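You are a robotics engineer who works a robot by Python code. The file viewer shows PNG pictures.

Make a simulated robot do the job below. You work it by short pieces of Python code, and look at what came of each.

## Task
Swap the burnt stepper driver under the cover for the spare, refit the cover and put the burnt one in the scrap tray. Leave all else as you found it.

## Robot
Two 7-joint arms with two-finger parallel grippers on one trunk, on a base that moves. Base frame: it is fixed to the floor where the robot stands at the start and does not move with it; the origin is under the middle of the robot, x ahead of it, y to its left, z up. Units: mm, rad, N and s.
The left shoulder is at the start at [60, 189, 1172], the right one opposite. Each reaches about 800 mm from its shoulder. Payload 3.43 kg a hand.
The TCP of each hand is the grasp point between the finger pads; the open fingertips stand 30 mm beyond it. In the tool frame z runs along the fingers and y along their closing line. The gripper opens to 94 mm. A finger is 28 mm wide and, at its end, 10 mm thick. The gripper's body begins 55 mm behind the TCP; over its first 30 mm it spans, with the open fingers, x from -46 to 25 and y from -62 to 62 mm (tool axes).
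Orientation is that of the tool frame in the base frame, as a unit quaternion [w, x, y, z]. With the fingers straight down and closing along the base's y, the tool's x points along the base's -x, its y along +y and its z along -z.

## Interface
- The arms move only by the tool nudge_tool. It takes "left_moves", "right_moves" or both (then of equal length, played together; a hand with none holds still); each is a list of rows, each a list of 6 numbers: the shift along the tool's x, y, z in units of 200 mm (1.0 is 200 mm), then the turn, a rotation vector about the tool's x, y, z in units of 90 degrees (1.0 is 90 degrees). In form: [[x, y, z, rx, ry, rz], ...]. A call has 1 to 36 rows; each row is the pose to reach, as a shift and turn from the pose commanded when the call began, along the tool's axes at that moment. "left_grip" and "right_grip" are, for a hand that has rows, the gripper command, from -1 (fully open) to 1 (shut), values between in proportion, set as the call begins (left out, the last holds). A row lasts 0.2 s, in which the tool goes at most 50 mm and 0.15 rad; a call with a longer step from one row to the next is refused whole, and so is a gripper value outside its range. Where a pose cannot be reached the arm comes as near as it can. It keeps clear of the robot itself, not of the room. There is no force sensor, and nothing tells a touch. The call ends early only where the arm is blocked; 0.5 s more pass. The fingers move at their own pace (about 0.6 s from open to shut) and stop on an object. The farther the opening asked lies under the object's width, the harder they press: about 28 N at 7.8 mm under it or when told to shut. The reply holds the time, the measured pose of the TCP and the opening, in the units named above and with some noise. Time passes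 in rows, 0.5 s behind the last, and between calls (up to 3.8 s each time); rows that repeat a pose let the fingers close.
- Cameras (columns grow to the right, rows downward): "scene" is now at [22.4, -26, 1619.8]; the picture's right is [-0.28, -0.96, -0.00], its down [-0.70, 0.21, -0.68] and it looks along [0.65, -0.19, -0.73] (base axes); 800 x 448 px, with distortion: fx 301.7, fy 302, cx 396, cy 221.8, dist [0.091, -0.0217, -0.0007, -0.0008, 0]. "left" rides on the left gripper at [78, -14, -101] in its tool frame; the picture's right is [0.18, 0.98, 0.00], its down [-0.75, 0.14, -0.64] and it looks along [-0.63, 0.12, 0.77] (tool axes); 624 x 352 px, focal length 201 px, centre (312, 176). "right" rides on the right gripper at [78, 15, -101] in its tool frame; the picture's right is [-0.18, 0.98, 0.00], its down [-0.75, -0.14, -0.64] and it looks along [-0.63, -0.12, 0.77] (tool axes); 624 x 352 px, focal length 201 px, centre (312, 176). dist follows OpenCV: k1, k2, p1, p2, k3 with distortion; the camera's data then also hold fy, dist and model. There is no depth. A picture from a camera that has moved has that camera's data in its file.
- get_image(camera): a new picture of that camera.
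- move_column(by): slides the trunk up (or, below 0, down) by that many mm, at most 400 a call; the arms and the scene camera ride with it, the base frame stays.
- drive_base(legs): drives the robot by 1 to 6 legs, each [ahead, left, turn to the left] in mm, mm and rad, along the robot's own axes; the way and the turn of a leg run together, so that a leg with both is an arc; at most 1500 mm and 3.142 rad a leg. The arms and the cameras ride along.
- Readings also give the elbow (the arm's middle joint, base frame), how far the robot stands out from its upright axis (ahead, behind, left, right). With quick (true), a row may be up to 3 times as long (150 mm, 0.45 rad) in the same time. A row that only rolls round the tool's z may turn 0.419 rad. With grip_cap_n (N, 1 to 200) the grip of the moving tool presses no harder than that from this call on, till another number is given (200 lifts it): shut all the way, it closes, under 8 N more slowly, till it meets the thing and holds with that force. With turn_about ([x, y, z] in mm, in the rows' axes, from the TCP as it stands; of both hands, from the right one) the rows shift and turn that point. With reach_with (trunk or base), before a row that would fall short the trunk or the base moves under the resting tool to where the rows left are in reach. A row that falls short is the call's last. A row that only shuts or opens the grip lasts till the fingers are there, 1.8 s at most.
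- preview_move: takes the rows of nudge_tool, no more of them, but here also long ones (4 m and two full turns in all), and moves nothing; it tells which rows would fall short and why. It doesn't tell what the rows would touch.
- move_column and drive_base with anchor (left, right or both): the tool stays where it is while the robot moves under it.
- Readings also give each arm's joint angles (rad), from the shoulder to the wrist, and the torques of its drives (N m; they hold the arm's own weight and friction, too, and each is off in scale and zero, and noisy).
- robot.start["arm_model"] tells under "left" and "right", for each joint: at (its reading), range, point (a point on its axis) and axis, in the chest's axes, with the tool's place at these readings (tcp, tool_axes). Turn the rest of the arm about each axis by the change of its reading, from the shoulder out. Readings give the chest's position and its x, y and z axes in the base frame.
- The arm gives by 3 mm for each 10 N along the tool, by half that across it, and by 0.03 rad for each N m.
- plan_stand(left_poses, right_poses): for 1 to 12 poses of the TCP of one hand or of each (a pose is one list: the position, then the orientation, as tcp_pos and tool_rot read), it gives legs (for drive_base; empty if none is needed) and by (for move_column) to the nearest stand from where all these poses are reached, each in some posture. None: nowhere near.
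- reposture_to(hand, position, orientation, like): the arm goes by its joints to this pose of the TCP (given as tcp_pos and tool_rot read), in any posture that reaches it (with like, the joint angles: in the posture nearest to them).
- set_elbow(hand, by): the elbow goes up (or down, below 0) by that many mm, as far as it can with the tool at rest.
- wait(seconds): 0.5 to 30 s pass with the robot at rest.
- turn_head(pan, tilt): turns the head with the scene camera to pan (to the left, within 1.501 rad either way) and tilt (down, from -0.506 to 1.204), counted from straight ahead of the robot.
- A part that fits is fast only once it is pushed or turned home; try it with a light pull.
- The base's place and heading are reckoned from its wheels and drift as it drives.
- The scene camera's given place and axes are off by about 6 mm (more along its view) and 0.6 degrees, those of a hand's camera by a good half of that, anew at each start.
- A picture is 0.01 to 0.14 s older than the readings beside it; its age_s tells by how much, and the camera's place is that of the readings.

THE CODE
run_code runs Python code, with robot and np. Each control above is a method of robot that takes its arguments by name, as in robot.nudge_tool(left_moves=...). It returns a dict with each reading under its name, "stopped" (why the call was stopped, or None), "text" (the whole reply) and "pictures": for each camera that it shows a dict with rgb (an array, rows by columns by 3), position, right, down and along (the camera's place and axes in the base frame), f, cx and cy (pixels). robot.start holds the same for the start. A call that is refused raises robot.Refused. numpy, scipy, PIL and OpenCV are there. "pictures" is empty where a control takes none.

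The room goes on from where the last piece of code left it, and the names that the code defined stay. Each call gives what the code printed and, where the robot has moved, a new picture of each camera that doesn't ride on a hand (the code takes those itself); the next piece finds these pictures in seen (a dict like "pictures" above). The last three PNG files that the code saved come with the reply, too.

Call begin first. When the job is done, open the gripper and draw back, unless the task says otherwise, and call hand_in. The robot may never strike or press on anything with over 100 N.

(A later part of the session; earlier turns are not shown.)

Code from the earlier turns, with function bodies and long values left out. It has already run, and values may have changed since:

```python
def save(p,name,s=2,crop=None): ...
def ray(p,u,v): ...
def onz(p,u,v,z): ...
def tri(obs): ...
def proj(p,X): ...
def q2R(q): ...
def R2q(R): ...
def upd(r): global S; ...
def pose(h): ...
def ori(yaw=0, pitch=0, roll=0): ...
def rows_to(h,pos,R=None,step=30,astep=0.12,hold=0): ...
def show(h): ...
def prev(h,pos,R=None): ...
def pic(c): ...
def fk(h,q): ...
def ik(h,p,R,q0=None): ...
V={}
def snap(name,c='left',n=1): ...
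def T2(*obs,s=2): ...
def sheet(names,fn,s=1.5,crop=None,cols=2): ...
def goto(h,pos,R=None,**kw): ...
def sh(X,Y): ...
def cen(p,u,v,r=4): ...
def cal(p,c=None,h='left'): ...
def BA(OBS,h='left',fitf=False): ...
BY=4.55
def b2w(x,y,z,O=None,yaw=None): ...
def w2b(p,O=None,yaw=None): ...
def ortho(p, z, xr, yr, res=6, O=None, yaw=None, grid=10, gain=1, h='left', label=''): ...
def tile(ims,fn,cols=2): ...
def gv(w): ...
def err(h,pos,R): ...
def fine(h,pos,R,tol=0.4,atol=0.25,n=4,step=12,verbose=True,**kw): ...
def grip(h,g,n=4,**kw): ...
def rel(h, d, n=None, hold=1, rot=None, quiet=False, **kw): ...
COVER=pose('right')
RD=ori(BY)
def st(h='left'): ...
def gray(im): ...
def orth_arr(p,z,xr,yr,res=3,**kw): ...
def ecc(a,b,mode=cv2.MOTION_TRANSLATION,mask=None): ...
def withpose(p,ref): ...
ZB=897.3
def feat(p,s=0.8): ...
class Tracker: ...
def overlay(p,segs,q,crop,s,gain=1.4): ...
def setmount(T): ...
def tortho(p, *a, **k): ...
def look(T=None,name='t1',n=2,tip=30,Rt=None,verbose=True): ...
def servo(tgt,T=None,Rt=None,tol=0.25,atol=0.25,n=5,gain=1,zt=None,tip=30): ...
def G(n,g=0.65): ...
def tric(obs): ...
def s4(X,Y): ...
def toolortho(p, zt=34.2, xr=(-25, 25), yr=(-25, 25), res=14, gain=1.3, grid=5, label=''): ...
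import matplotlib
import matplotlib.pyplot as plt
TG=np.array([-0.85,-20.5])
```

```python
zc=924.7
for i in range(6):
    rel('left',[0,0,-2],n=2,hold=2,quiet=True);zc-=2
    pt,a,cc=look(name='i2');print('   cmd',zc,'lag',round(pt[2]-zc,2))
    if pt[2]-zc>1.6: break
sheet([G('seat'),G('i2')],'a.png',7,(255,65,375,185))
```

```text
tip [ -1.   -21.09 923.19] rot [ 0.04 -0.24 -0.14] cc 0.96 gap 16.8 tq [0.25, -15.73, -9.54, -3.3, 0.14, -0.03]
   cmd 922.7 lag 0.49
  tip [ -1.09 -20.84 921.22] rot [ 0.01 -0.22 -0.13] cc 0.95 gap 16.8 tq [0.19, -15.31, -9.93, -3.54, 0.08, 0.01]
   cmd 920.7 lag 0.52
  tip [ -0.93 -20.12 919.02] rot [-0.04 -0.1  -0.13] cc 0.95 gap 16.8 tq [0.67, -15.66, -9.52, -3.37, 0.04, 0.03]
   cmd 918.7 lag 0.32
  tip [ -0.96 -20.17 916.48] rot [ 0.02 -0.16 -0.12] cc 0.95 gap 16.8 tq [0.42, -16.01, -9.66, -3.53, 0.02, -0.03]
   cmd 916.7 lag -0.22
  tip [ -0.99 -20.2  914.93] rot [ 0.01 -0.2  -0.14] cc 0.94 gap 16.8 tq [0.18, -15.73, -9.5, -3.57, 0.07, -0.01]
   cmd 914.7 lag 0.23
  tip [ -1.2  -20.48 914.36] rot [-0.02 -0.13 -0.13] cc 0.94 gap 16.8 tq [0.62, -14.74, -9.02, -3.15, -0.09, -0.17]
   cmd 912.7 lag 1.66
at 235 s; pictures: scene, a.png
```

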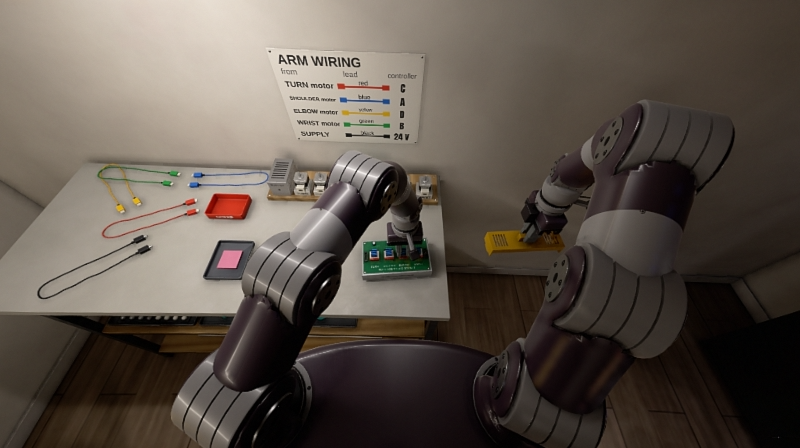

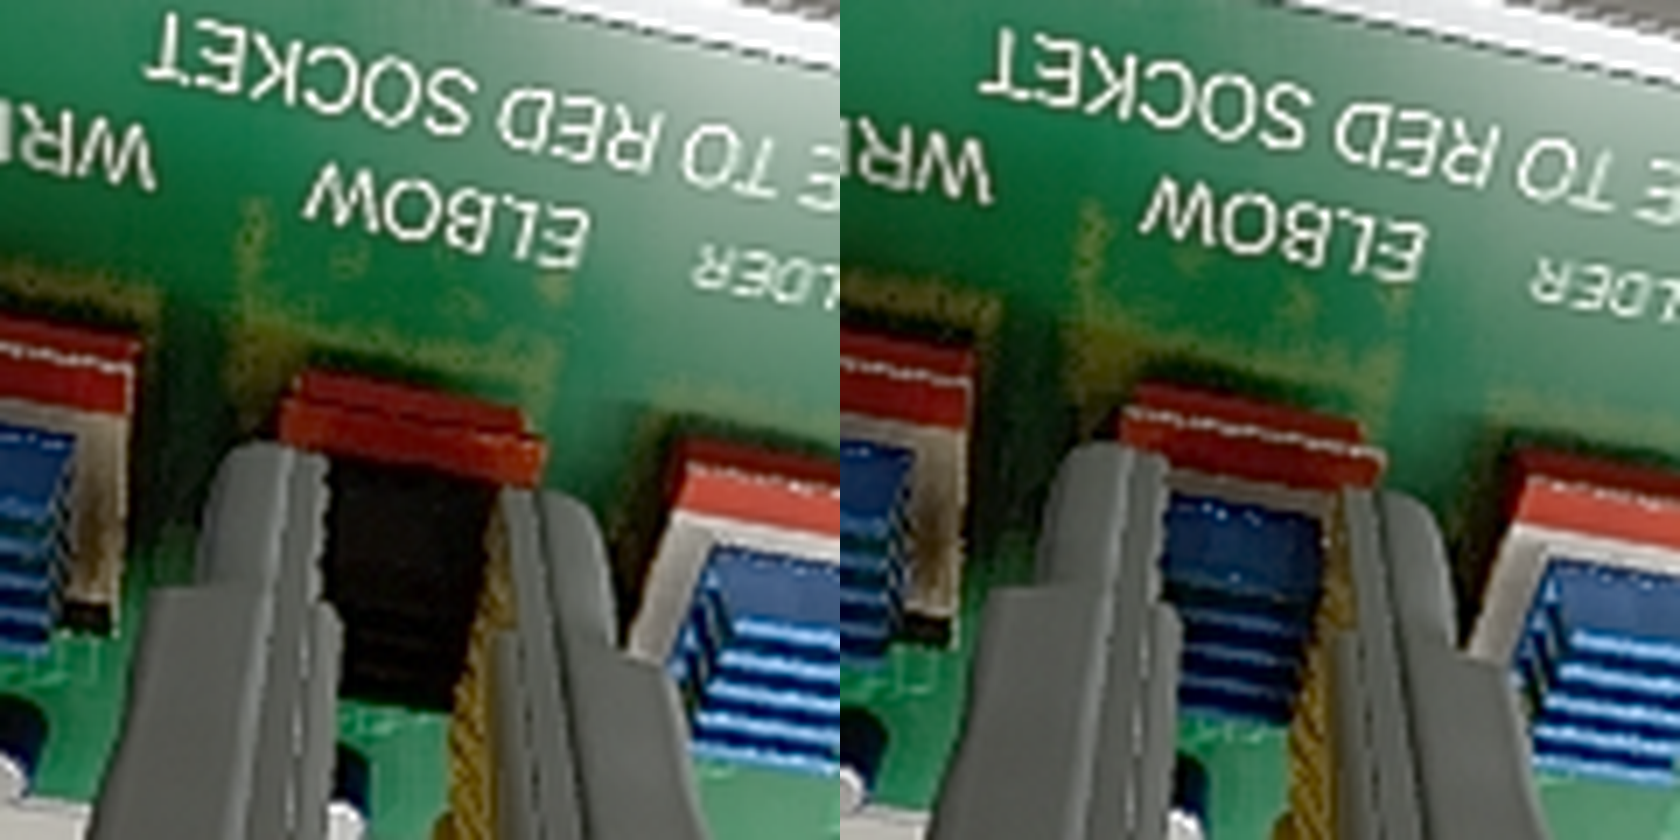

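```python
for i in range(4):
    rel('left',[0,0,-1.5],n=2,hold=3,quiet=True);zc-=1.5
    pt,a,cc=look(name=f'i3{i}');print('   cmd',zc,'lag',round(pt[2]-zc,2))
tile([toolortho(V['i2'],gain=1.5,label='before',res=16),toolortho(V['i33'],gain=1.5,label='pressed',res=16)],'a.png')
```

```text
tip [ -1.19 -20.49 914.33] rot [ 0.02 -0.09 -0.11] cc 0.94 gap 16.8 tq [0.21, -12.93, -7.78, -2.83, 0.05, -0.47]
   cmd 911.2 lag 3.13
  tip [ -1.17 -20.5  914.33] rot [ 0.04  0.02 -0.11] cc 0.94 gap 16.8 tq [0.51, -12.35, -8.2, -4.41, -0.08, -0.99]
   cmd 909.7 lag 4.63
  tip [ -1.17 -20.51 914.32] rot [ 0.05  0.   -0.11] cc 0.94 gap 16.8 tq [0.39, -10.94, -7.45, -3.66, -0.09, -1.33]
   cmd 908.2 lag 6.12
  tip [ -1.18 -20.52 914.31] rot [ 0.09 -0.09 -0.09] cc 0.94 gap 16.8 tq [-1.12, -9.8, -6.21, -2.97, 0.38, -1.22]
   cmd 906.7 lag 7.61
at 240 s; pictures: scene, a.png
```

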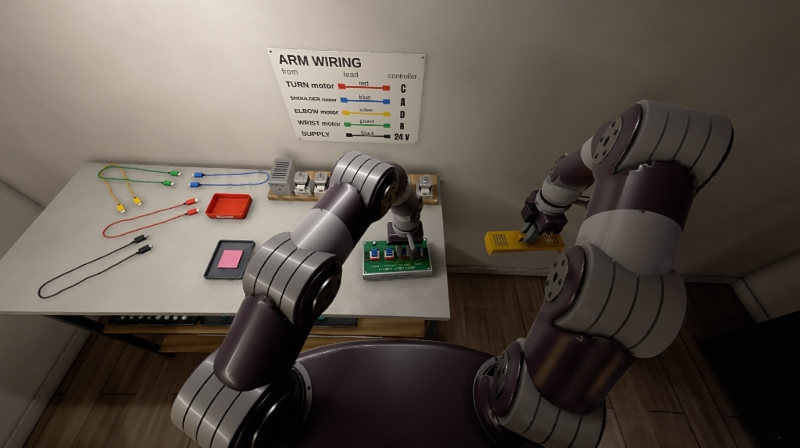

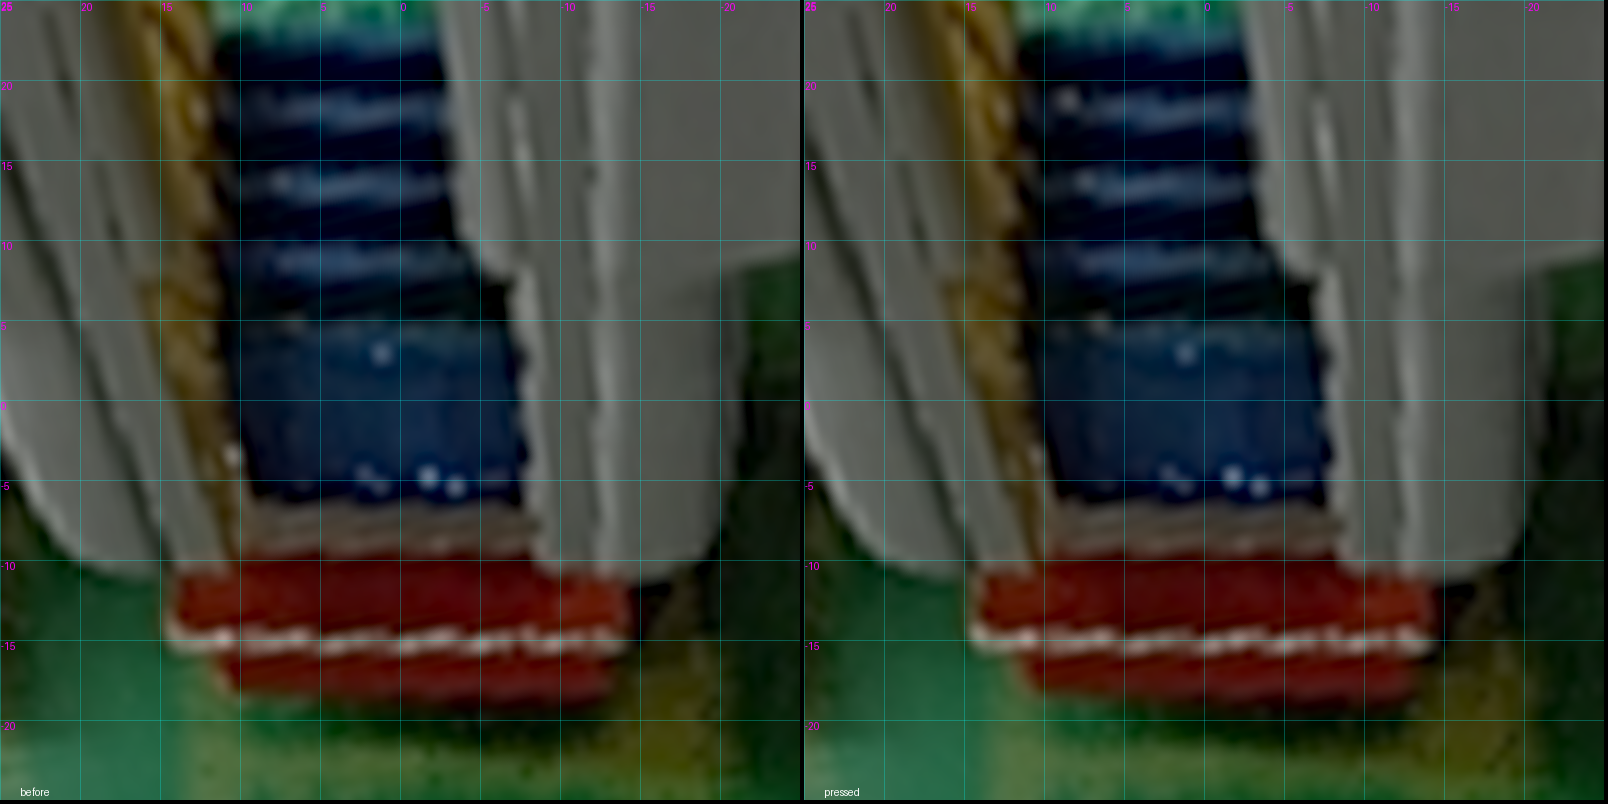

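```python
for dz in (4,3.6,1.2,1.2):
    rel('left',[0,0,dz],n=2,hold=3,quiet=True);zc+=dz
    pt,a,cc=look(name='i4');print('   cmd',round(zc,2),'lag',round(pt[2]-zc,2))
```

```text
tip [ -1.19 -20.5  914.3 ] rot [ 0.02 -0.15 -0.09] cc 0.94 gap 16.8 tq [-0.87, -11.93, -6.74, -2.23, 0.26, -0.24]
   cmd 910.7 lag 3.6
  tip [ -1.18 -20.52 914.32] rot [ 0.09 -0.08 -0.09] cc 0.94 gap 16.8 tq [-1.06, -15.92, -9.92, -3.72, 0.37, -0.18]
   cmd 914.3 lag 0.02
  tip [ -1.17 -20.51 914.32] rot [ 0.08 -0.   -0.09] cc 0.94 gap 16.8 tq [-0.32, -17.25, -11.54, -5.09, 0.22, -0.61]
   cmd 915.5 lag -1.18
  tip [ -1.17 -20.51 914.34] rot [ 0.09  0.01 -0.09] cc 0.94 gap 16.8 tq [-0.45, -18.22, -12.26, -5.33, 0.15, -0.49]
   cmd 916.7 lag -2.36
at 244 s; pictures: scene
```

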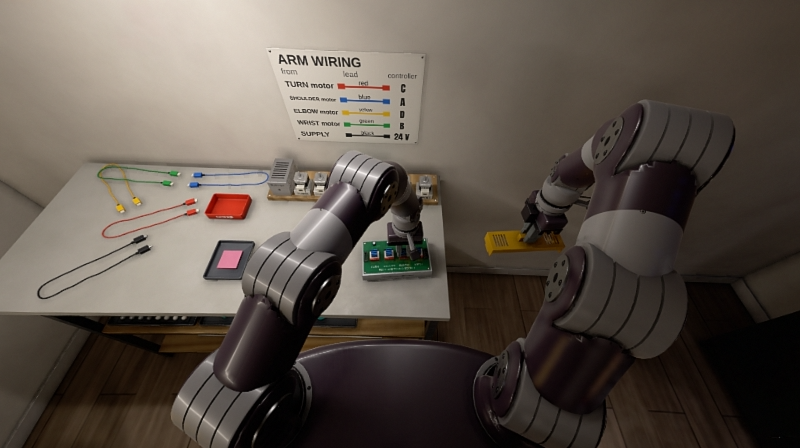

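```python
rel('left',[0,0,-6.4],n=3,hold=3,quiet=True);look()
rel('left',[0,0,3.5],n=2,hold=2,quiet=True);look()
grip('left',gv(28),n=5);look()
rel('left',[0,0,40],n=6,hold=2,quiet=True);look(name='j0',n=3)
goto('left',b2w(-20,-22,990),RD,step=20,grip=-1,hold=1)
goto('left',b2w(-45,-22,967),ori(BY,30),step=20,hold=3);snap('j1',n=3)
sheet([G('j0'),G('j1')],'a.png',4.5,(200,50,420,180))
tile([tortho(V['j0'],911,(-25,25),(-85,85),res=8,gain=1.5,grid=5)],'b.png',1)
```

```text
tip [ -1.16 -20.5  914.32] rot [ 0.05  0.01 -0.1 ] cc 0.94 gap 16.8 tq [0.55, -12.54, -8.86, -4.52, -0.08, -1.11]
  tip [ -1.17 -20.52 914.31] rot [ 0.1  -0.07 -0.08] cc 0.94 gap 16.8 tq [-1.21, -15.05, -10.03, -4.46, 0.3, -0.53]
left t 247.5 pos [ 672.7 -447.3  944.5] yaw,pitch,roll [4.59 0.12 0.11] gap 27.8
  tip [ -1.38 -21.55 913.51] rot [ 0.2  -0.17 -0.08] cc 0.94 gap 27.8 tq [0.14, -15.73, -9.6, -3.55, 0.09, -0.02]
  tip [ -1.4  -21.57 954.43] rot [ 0.19 -0.09 -0.09] cc 0.97 gap 27.8 tq [0.29, -14.96, -9.72, -4.1, 0.13, 0.0]
left t 250.1 pos [ 655.9 -445.4  990.1] yaw,pitch,roll [ 4.47 -0.12 -0.11] gap 94.1
left t 251.8 pos [ 632.1 -449.8  967.9] yaw,pitch,roll [ 4.3  30.27 -0.09] gap 94.1
at 252 s; pictures: scene, a.png, b.png
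```

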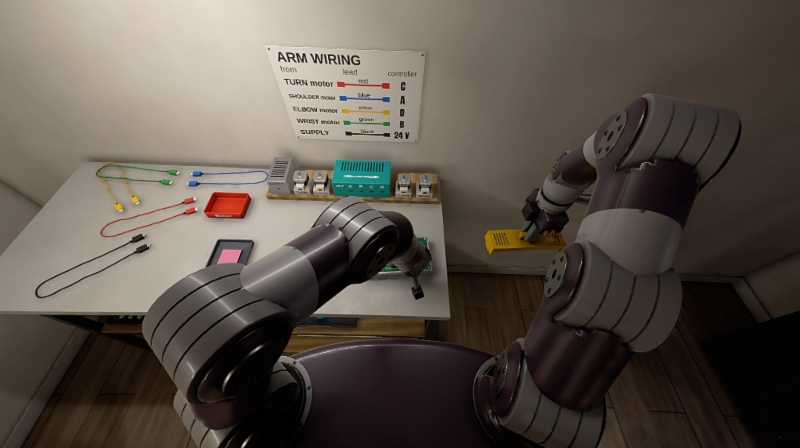

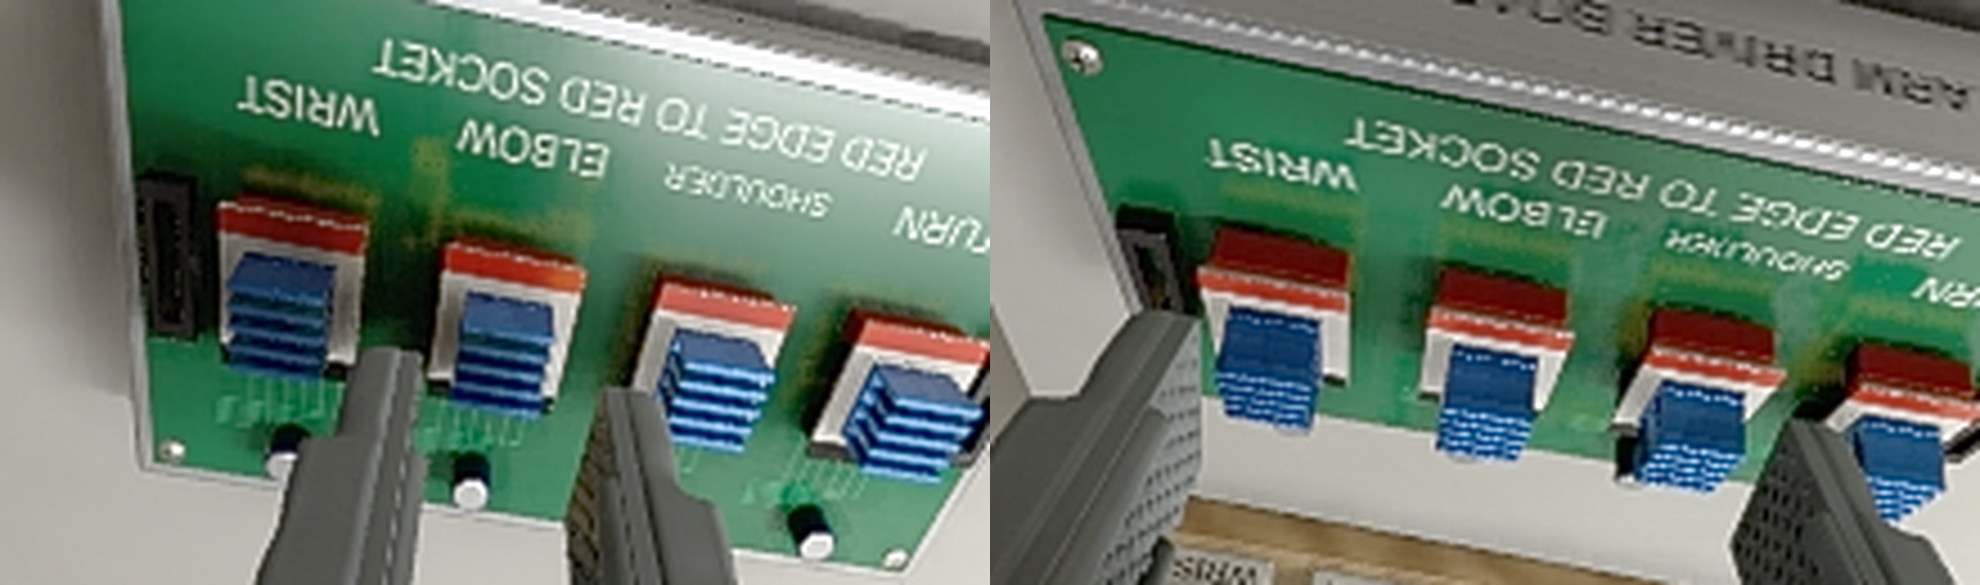

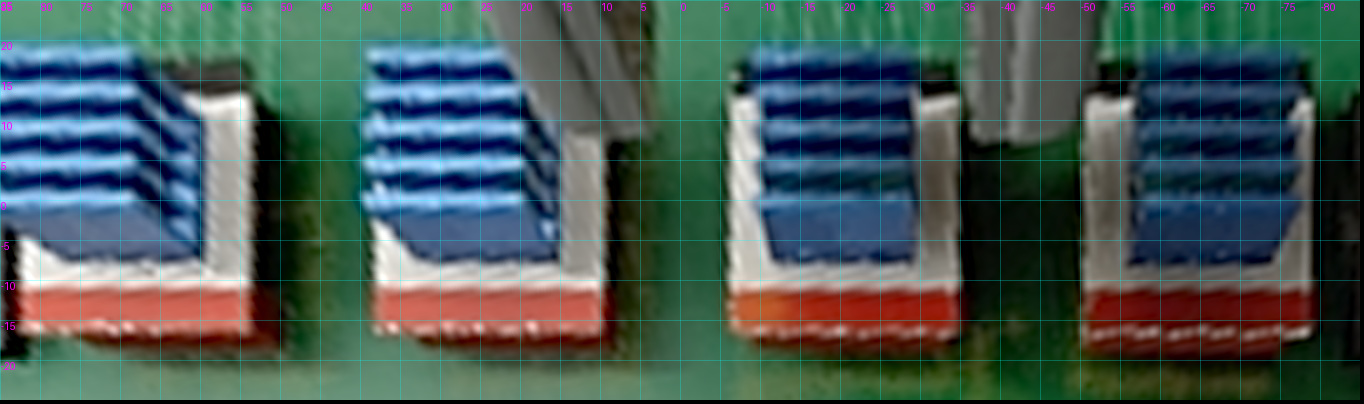

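```python
goto('left',b2w(-45,-22,1010),ori(BY,10),step=20)
goto('left',b2w(-20,200,1010),ori(BY-45,10),step=35)
goto('left',b2w(-10,200,950),ori(BY-90,25),step=20,hold=2)
snap('w0',n=3);save(V['w0'],'a.png',2)
tile([ortho(V[n],ZB,(-65,65),(-115,115),res=4,h='right',label=n) for n in ['r3','r4','r5','r6']],'b.png',2)
```

```text
left t 252.9 pos [ 628.2 -448.2 1007.8] yaw,pitch,roll [4.45 9.9  0.42] gap 94.1
left t 255.5 pos [ 638.7 -226.1 1008.2] yaw,pitch,roll [-40.12  10.09  -0.22] gap 94.1
left t 257.5 pos [ 647.2 -225.6  950.5] yaw,pitch,roll [-85.85  25.08  -0.01] gap 94.1
at 258 s; pictures: scene, a.png, b.png
```

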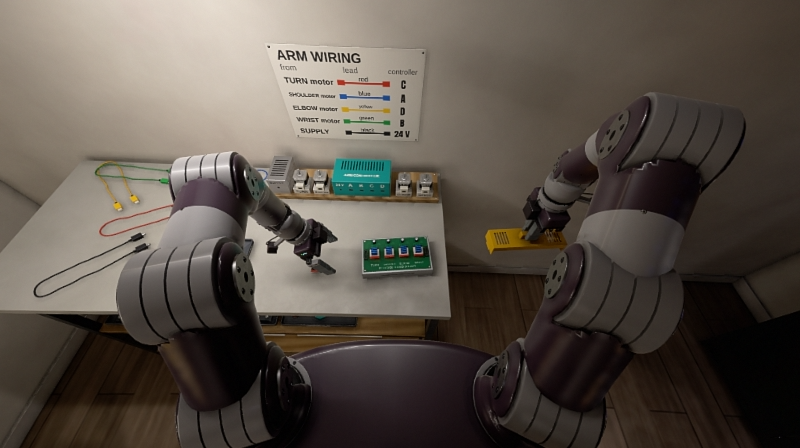

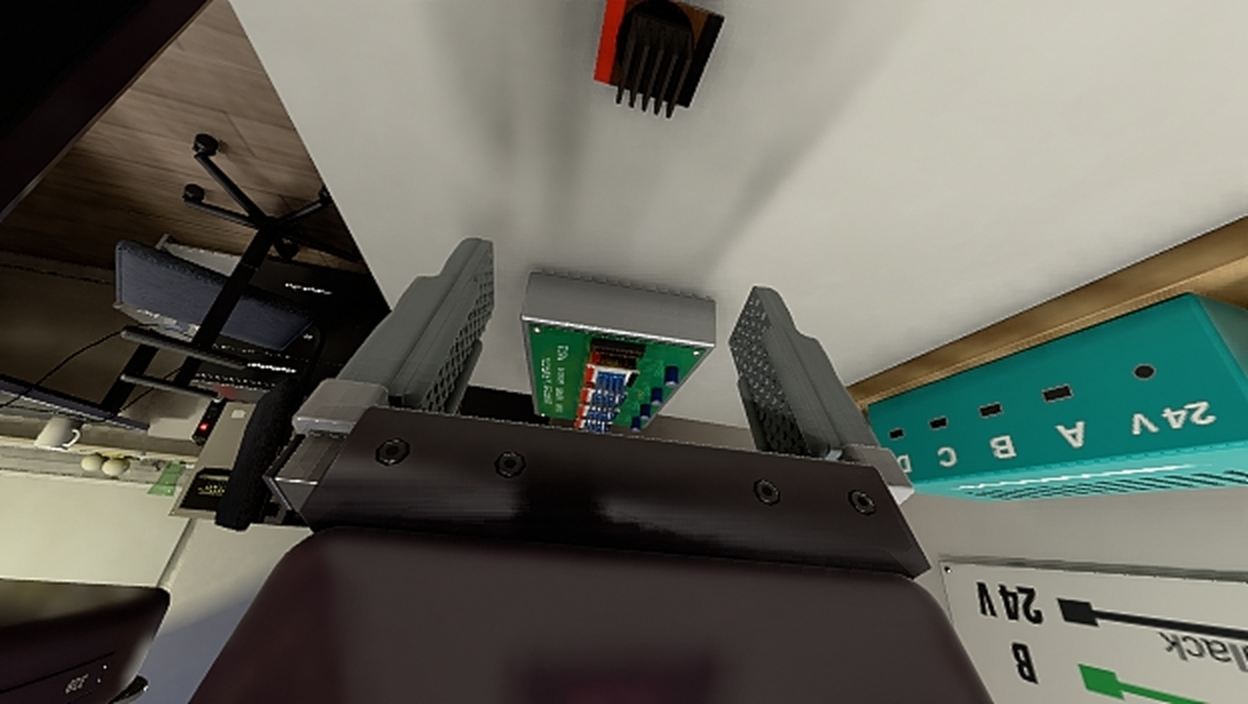

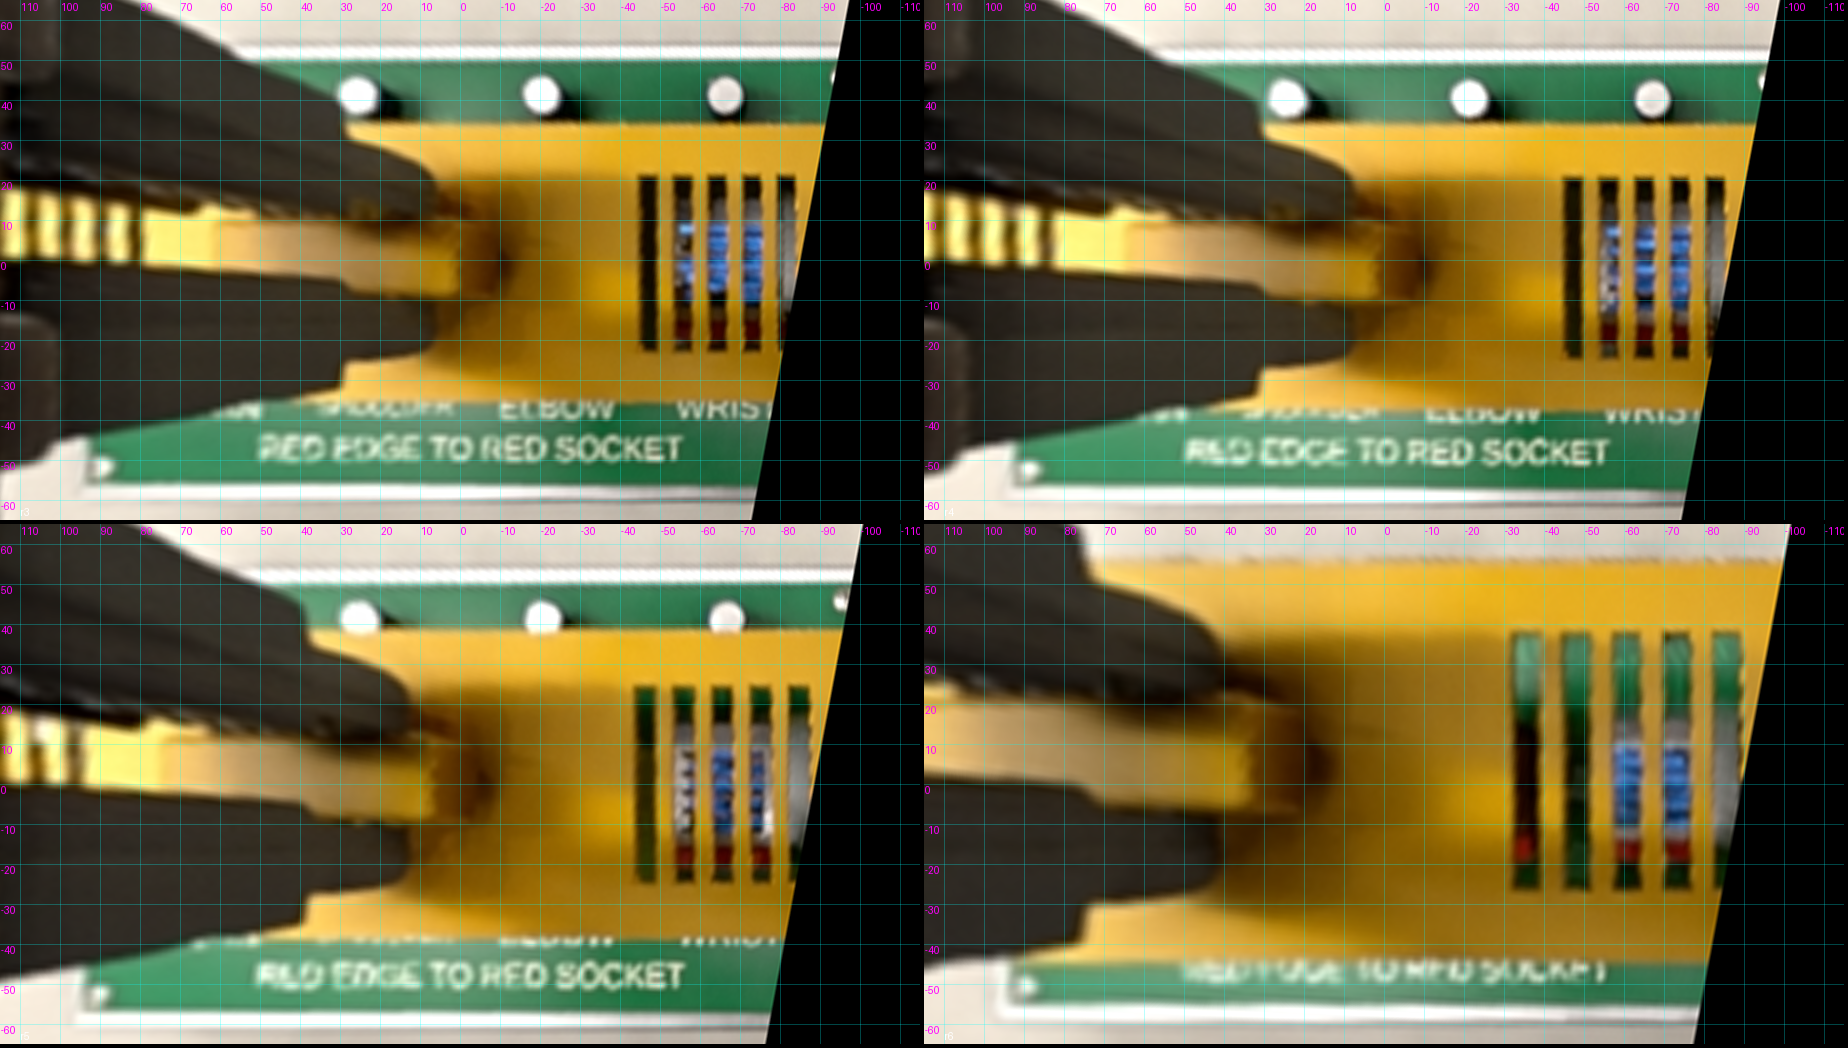

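```python
TC=Tracker(V['r3'],[((-61,-43),(-68,68)),((-61,-48),(68,92)),((47,57),(-85,35))],h='right')
RCV=COVER[1]
for n in ['r3','r4','r5']:
    pt,R,cc=TC(V[n],tip=75,verbose=False);print(n,pt,(R*RCV.inv()).as_rotvec(degrees=True),cc)
goto('left',b2w(-10,175,955),ori(BY-90,35),step=20,hold=1)
goto('right',COVER[0]+[0,0,100],RCV,step=25,hold=1)
goto('right',COVER[0]+[0,0,50],RCV,step=12,hold=2)
snap('w1',n=3);snap('k0','right',n=3)
save(V['w1'],'a.png',5,(200,90,420,240));sheet(['r5','k0'],'b.png',3.5,(200,0,440,220))
```

```text
r3 [ -1.33  -0.14 901.6 ] [-0.  0.  0.] 1.0
r4 [ -1.92  -0.47 906.87] [-0.06 -0.05  0.01] 0.9856883819840903
r5 [ -2.    -2.03 920.07] [-0.02 -0.59 -0.02] 0.9819990389288343
left t 258.3 pos [ 651.2 -249.3  955.7] yaw,pitch,roll [-85.39  34.76  -0.09] gap 94.1
right t 262.1 pos [ 673.8 -424.  1076.1] yaw,pitch,roll [94.46 -0.41 -0.23] gap 13.0
right t 263.6 pos [ 671.7 -423.7 1027.9] yaw,pitch,roll [94.46 -0.64  0.19] gap 13.0
at 264 s; pictures: scene, a.png, b.png
```

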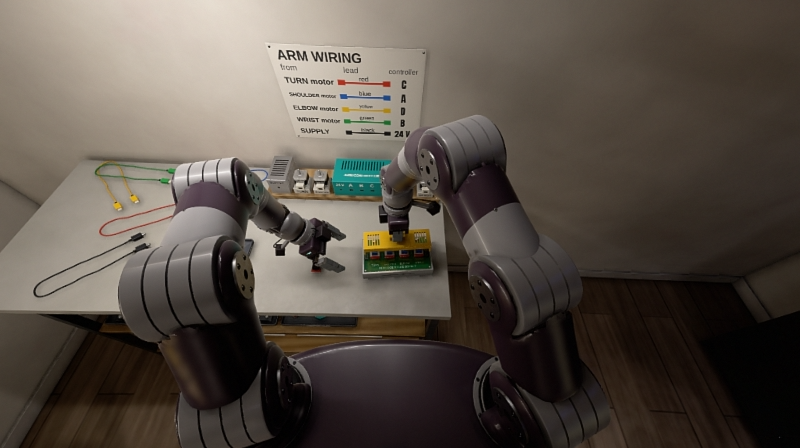

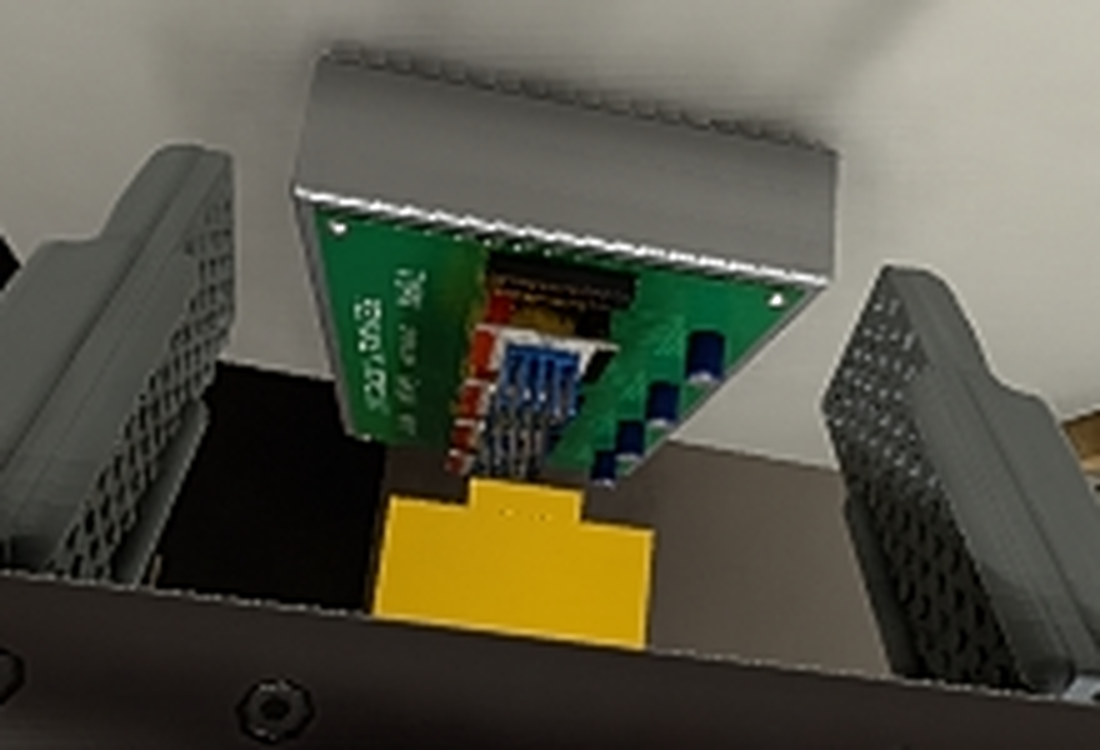

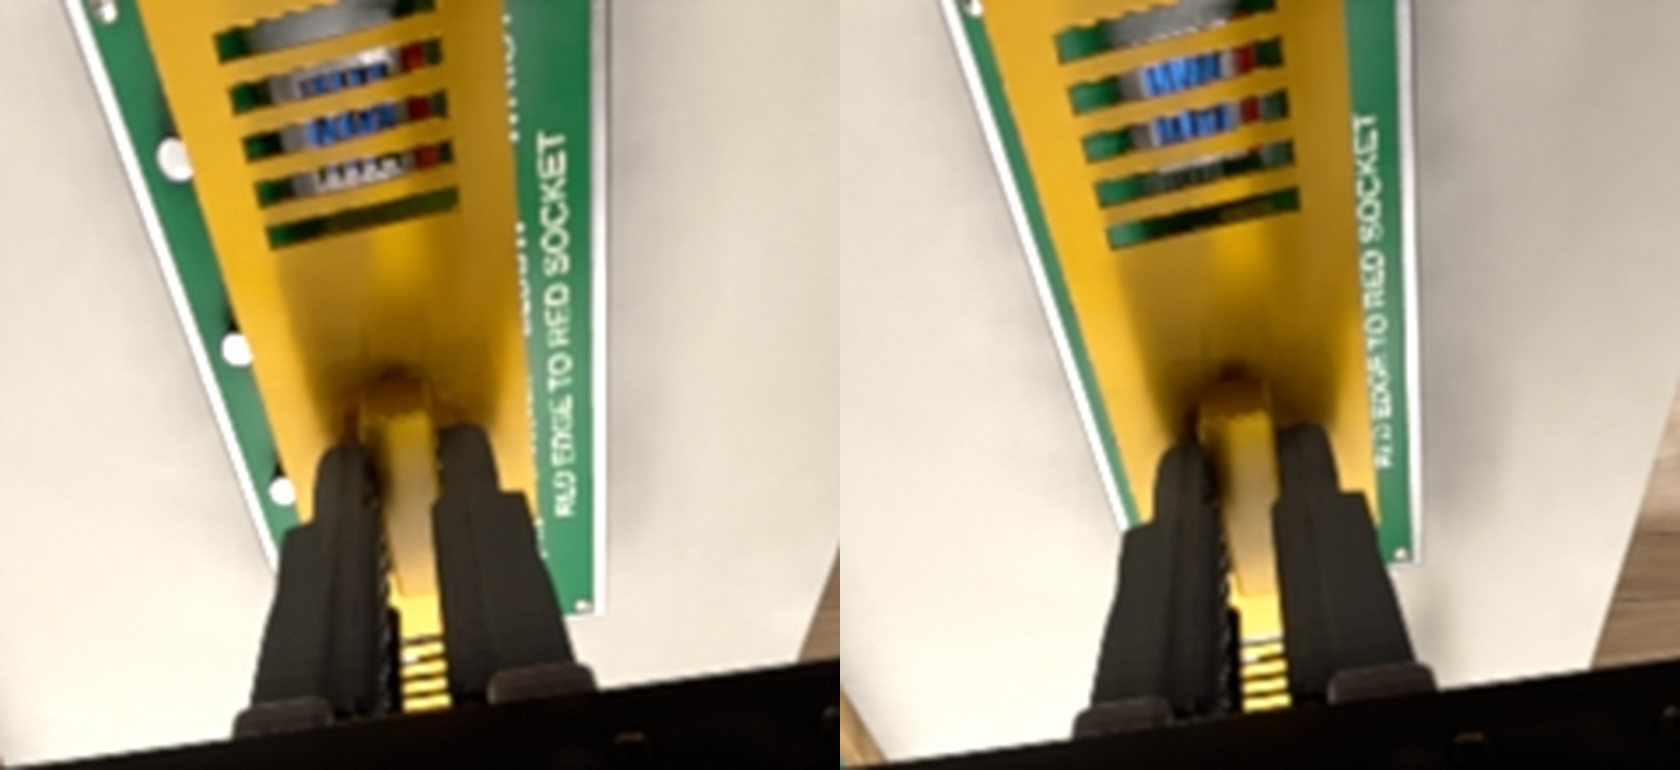

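```python
rel('right',[0,0,-25],n=5,hold=2,quiet=True)
look(TC,Rt=RCV,tip=75)
servo([-1.45,-0.2,915.5],TC,Rt=RCV,tol=0.35,atol=0.3,n=6,gain=0.8,zt=1.5,tip=75)
snap('w2',n=3);save(V['w2'],'a.png',9,(250,110,380,220))
```

```text
tip [ -2.86  -0.   925.88] rot [-0.2   0.   -0.02] cc 0.98 gap 13.0 tq [-0.17, -13.66, -8.47, -3.28, -0.03, -0.05]
  tip [ -2.86   0.01 925.9 ] rot [-0.21  0.   -0.01] cc 0.98 gap 13.0 tq [-0.17, -13.66, -8.47, -3.28, -0.03, -0.05]
  tip [ -2.76  -1.32 917.47] rot [-0.21  0.1  -0.02] cc 0.98 gap 13.0 tq [-0.46, -13.93, -8.32, -3.08, -0.07, -0.04]
  tip [ -1.28  -1.26 915.93] rot [-0.19  0.1  -0.06] cc 0.98 gap 13.0 tq [-0.31, -14.04, -8.25, -3.14, -0.07, -0.03]
  tip [ -1.24  -0.47 915.92] rot [-0.16  0.14 -0.03] cc 0.98 gap 13.0 tq [-0.39, -13.79, -8.34, -3.25, -0.01, 0.01]
at 267 s; pictures: scene, a.png
```

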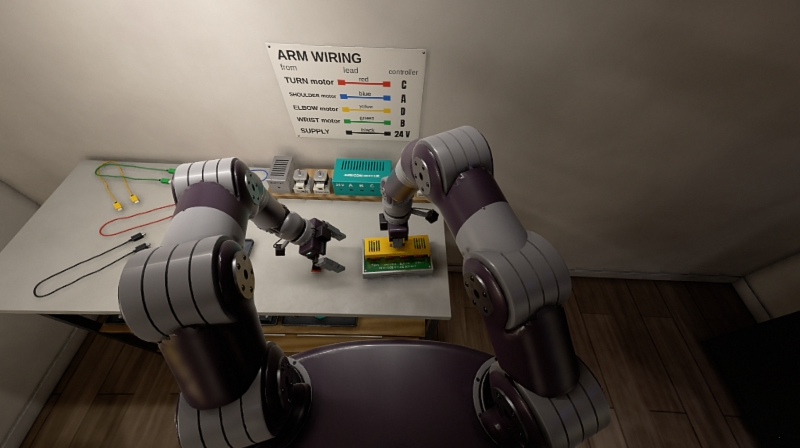

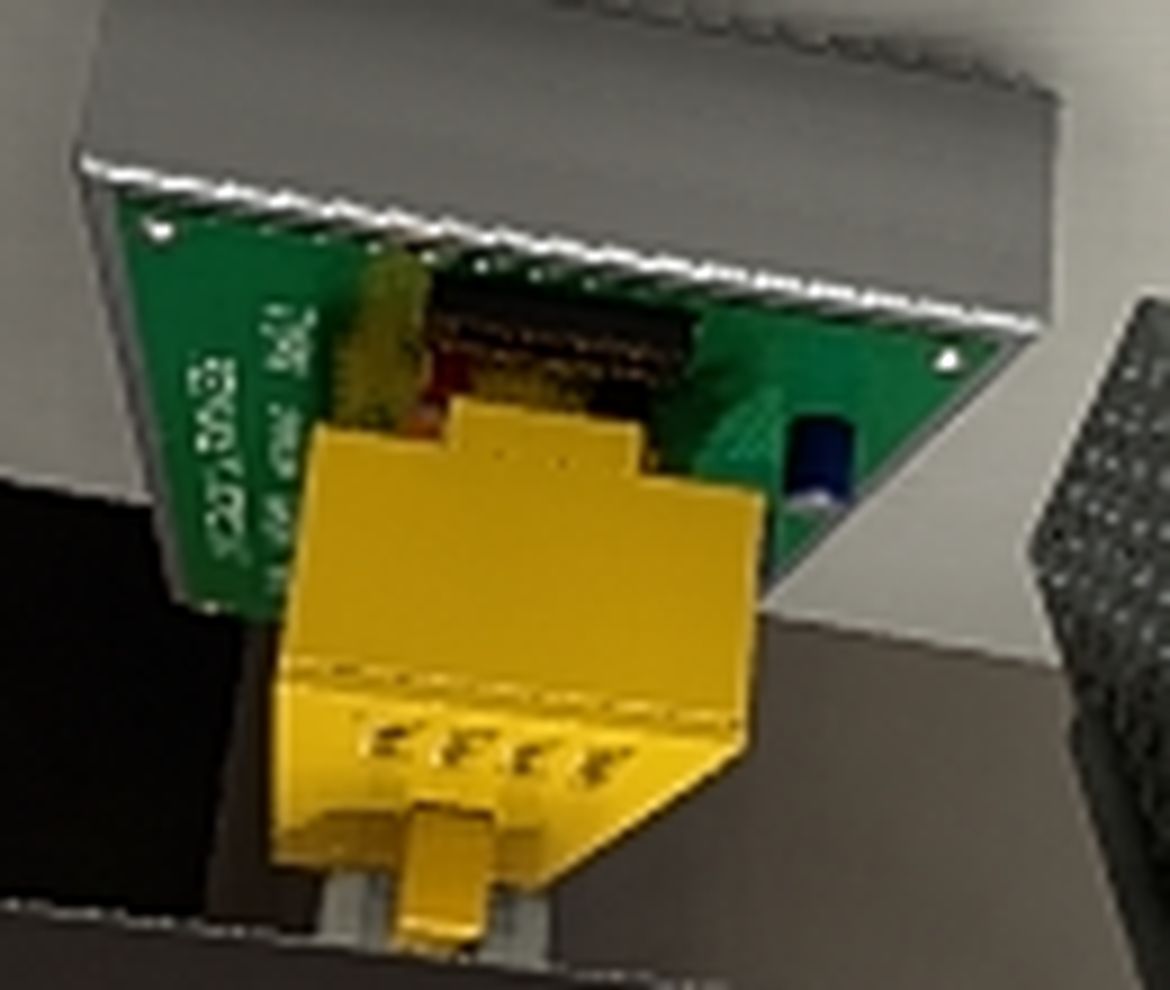

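```python
zc=915.9
for i in range(9):
    rel('right',[0,0,-2],n=2,hold=2,quiet=True);zc-=2
    pt,a,cc=look(TC,Rt=RCV,tip=75,name='k1');print('   cmd',round(zc,1),'lag',round(pt[2]-zc,2))
    if pt[2]-zc>1.8: break
snap('w3',n=3);save(V['w3'],'a.png',9,(250,110,380,220))
```

```text
tip [ -0.93   1.25 914.19] rot [-0.24 -0.05 -0.03] cc 0.99 gap 13.0 tq [-0.26, -13.96, -8.34, -3.19, 0.0, -0.01]
   cmd 913.9 lag 0.29
  tip [ -0.89   0.86 912.73] rot [-0.15  0.11 -0.01] cc 0.98 gap 13.0 tq [-0.2, -13.86, -8.46, -3.32, -0.01, 0.0]
   cmd 911.9 lag 0.83
  tip [ -0.88   0.48 909.39] rot [-0.23  0.05 -0.04] cc 0.99 gap 13.0 tq [-0.29, -14.09, -8.4, -3.45, -0.01, 0.02]
   cmd 909.9 lag -0.51
  tip [ -0.8    0.29 908.45] rot [-0.15  0.1  -0.02] cc 0.99 gap 13.0 tq [-0.28, -13.99, -8.41, -3.28, -0.02, -0.01]
   cmd 907.9 lag 0.55
  tip [ -0.72   0.13 906.4 ] rot [-0.23  0.18 -0.04] cc 0.98 gap 13.0 tq [-0.28, -14.02, -8.53, -3.2, -0.04, -0.02]
   cmd 905.9 lag 0.5
  tip [ -0.75   0.23 903.28] rot [-0.18  0.12 -0.02] cc 0.99 gap 13.0 tq [-0.28, -14.19, -8.54, -3.04, 0.03, -0.1]
   cmd 903.9 lag -0.62
  tip [ -1.17  -0.15 901.64] rot [-0.03 -0.04 -0.03] cc 0.99 gap 13.0 tq [-0.18, -15.17, -9.64, -4.36, -0.09, -0.36]
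   cmd 901.9 lag -0.26
  tip [ -1.19  -0.16 901.66] rot [-0.04 -0.04 -0.03] cc 0.99 gap 13.0 tq [-1.04, -13.58, -8.5, -3.82, 0.15, -0.5]
   cmd 899.9 lag 1.76
  tip [ -1.21  -0.16 901.65] rot [-0.05  0.01 -0.04] cc 0.99 gap 13.0 tq [-1.58, -12.43, -8.02, -4.31, 0.29, -1.18]
   cmd 897.9 lag 3.75
at 275 s; pictures: scene, a.png
```

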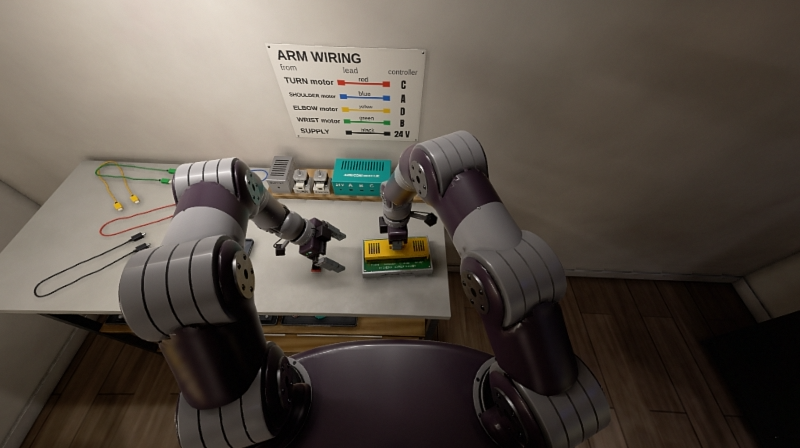

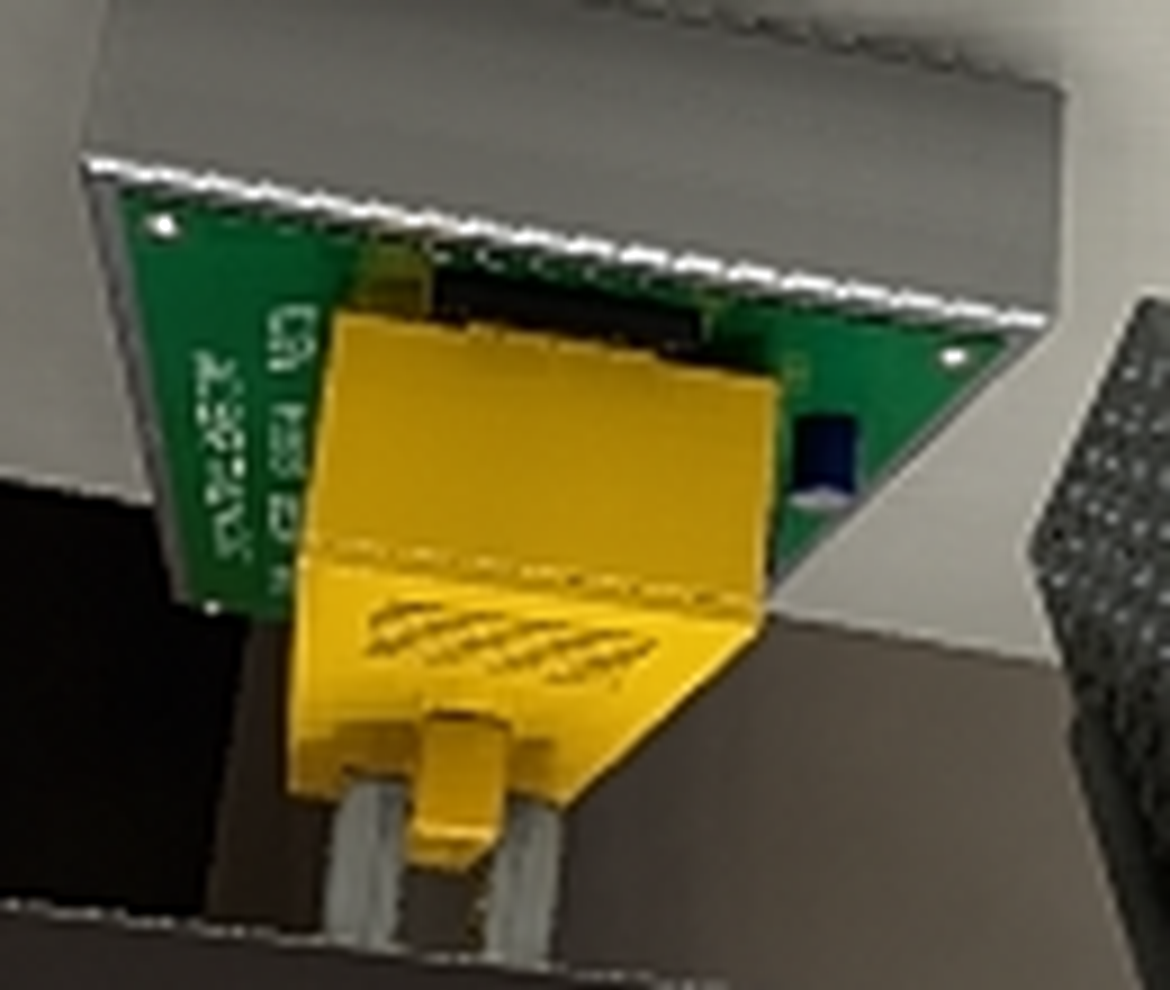

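```python
for dz in (-2.5,6,1.0,-3.5):
    rel('right',[0,0,dz],n=3,hold=3,quiet=True);zc+=dz
    pt,a,cc=look(TC,Rt=RCV,tip=75,name='k1');print('   cmd',round(zc,1),'lag',round(pt[2]-zc,2))
rel('right',[0,0,1.5],n=2,hold=1,quiet=True)
grip('right',gv(45),n=5)
rel('right',[0,0,70],n=7,hold=1)
snap('w4',n=3);snap('k2','right',n=3)
sheet(['w3','w4'],'a.png',7,(250,110,380,220));sheet(['r0','k2'],'b.png',3.5,(200,0,440,220))
```

```text
tip [ -1.24  -0.17 901.65] rot [-0.06  0.04 -0.03] cc 0.99 gap 13.0 tq [-1.28, -9.04, -5.58, -2.8, 0.2, -1.06]
   cmd 895.4 lag 6.25
  tip [ -1.26  -0.18 901.65] rot [-0.05  0.04 -0.02] cc 0.99 gap 13.0 tq [-0.09, -14.28, -8.86, -3.51, -0.08, -0.12]
   cmd 901.4 lag 0.25
  tip [ -1.29  -0.19 901.66] rot [-0.06  0.03 -0.04] cc 0.99 gap 13.0 tq [-1.69, -14.86, -9.11, -3.46, 0.33, 0.19]
   cmd 902.4 lag -0.74
  tip [ -1.27  -0.18 901.65] rot [-0.07  0.04 -0.03] cc 0.99 gap 13.0 tq [-1.35, -12.55, -7.91, -3.56, 0.24, -0.48]
   cmd 898.9 lag 2.75
right t 282.6 pos [ 673.5 -422.3  973.9] yaw,pitch,roll [94.46 -0.64  0.35] gap 45.2
right t 284.5 pos [ 673.6 -423.9 1046.7] yaw,pitch,roll [94.46 -0.64  0.35] gap 45.2
    tq [0.04, -12.94, -8.41, -3.86, -0.01, 0.09, -0.08]
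at 285 s; pictures: scene, a.png, b.png
```

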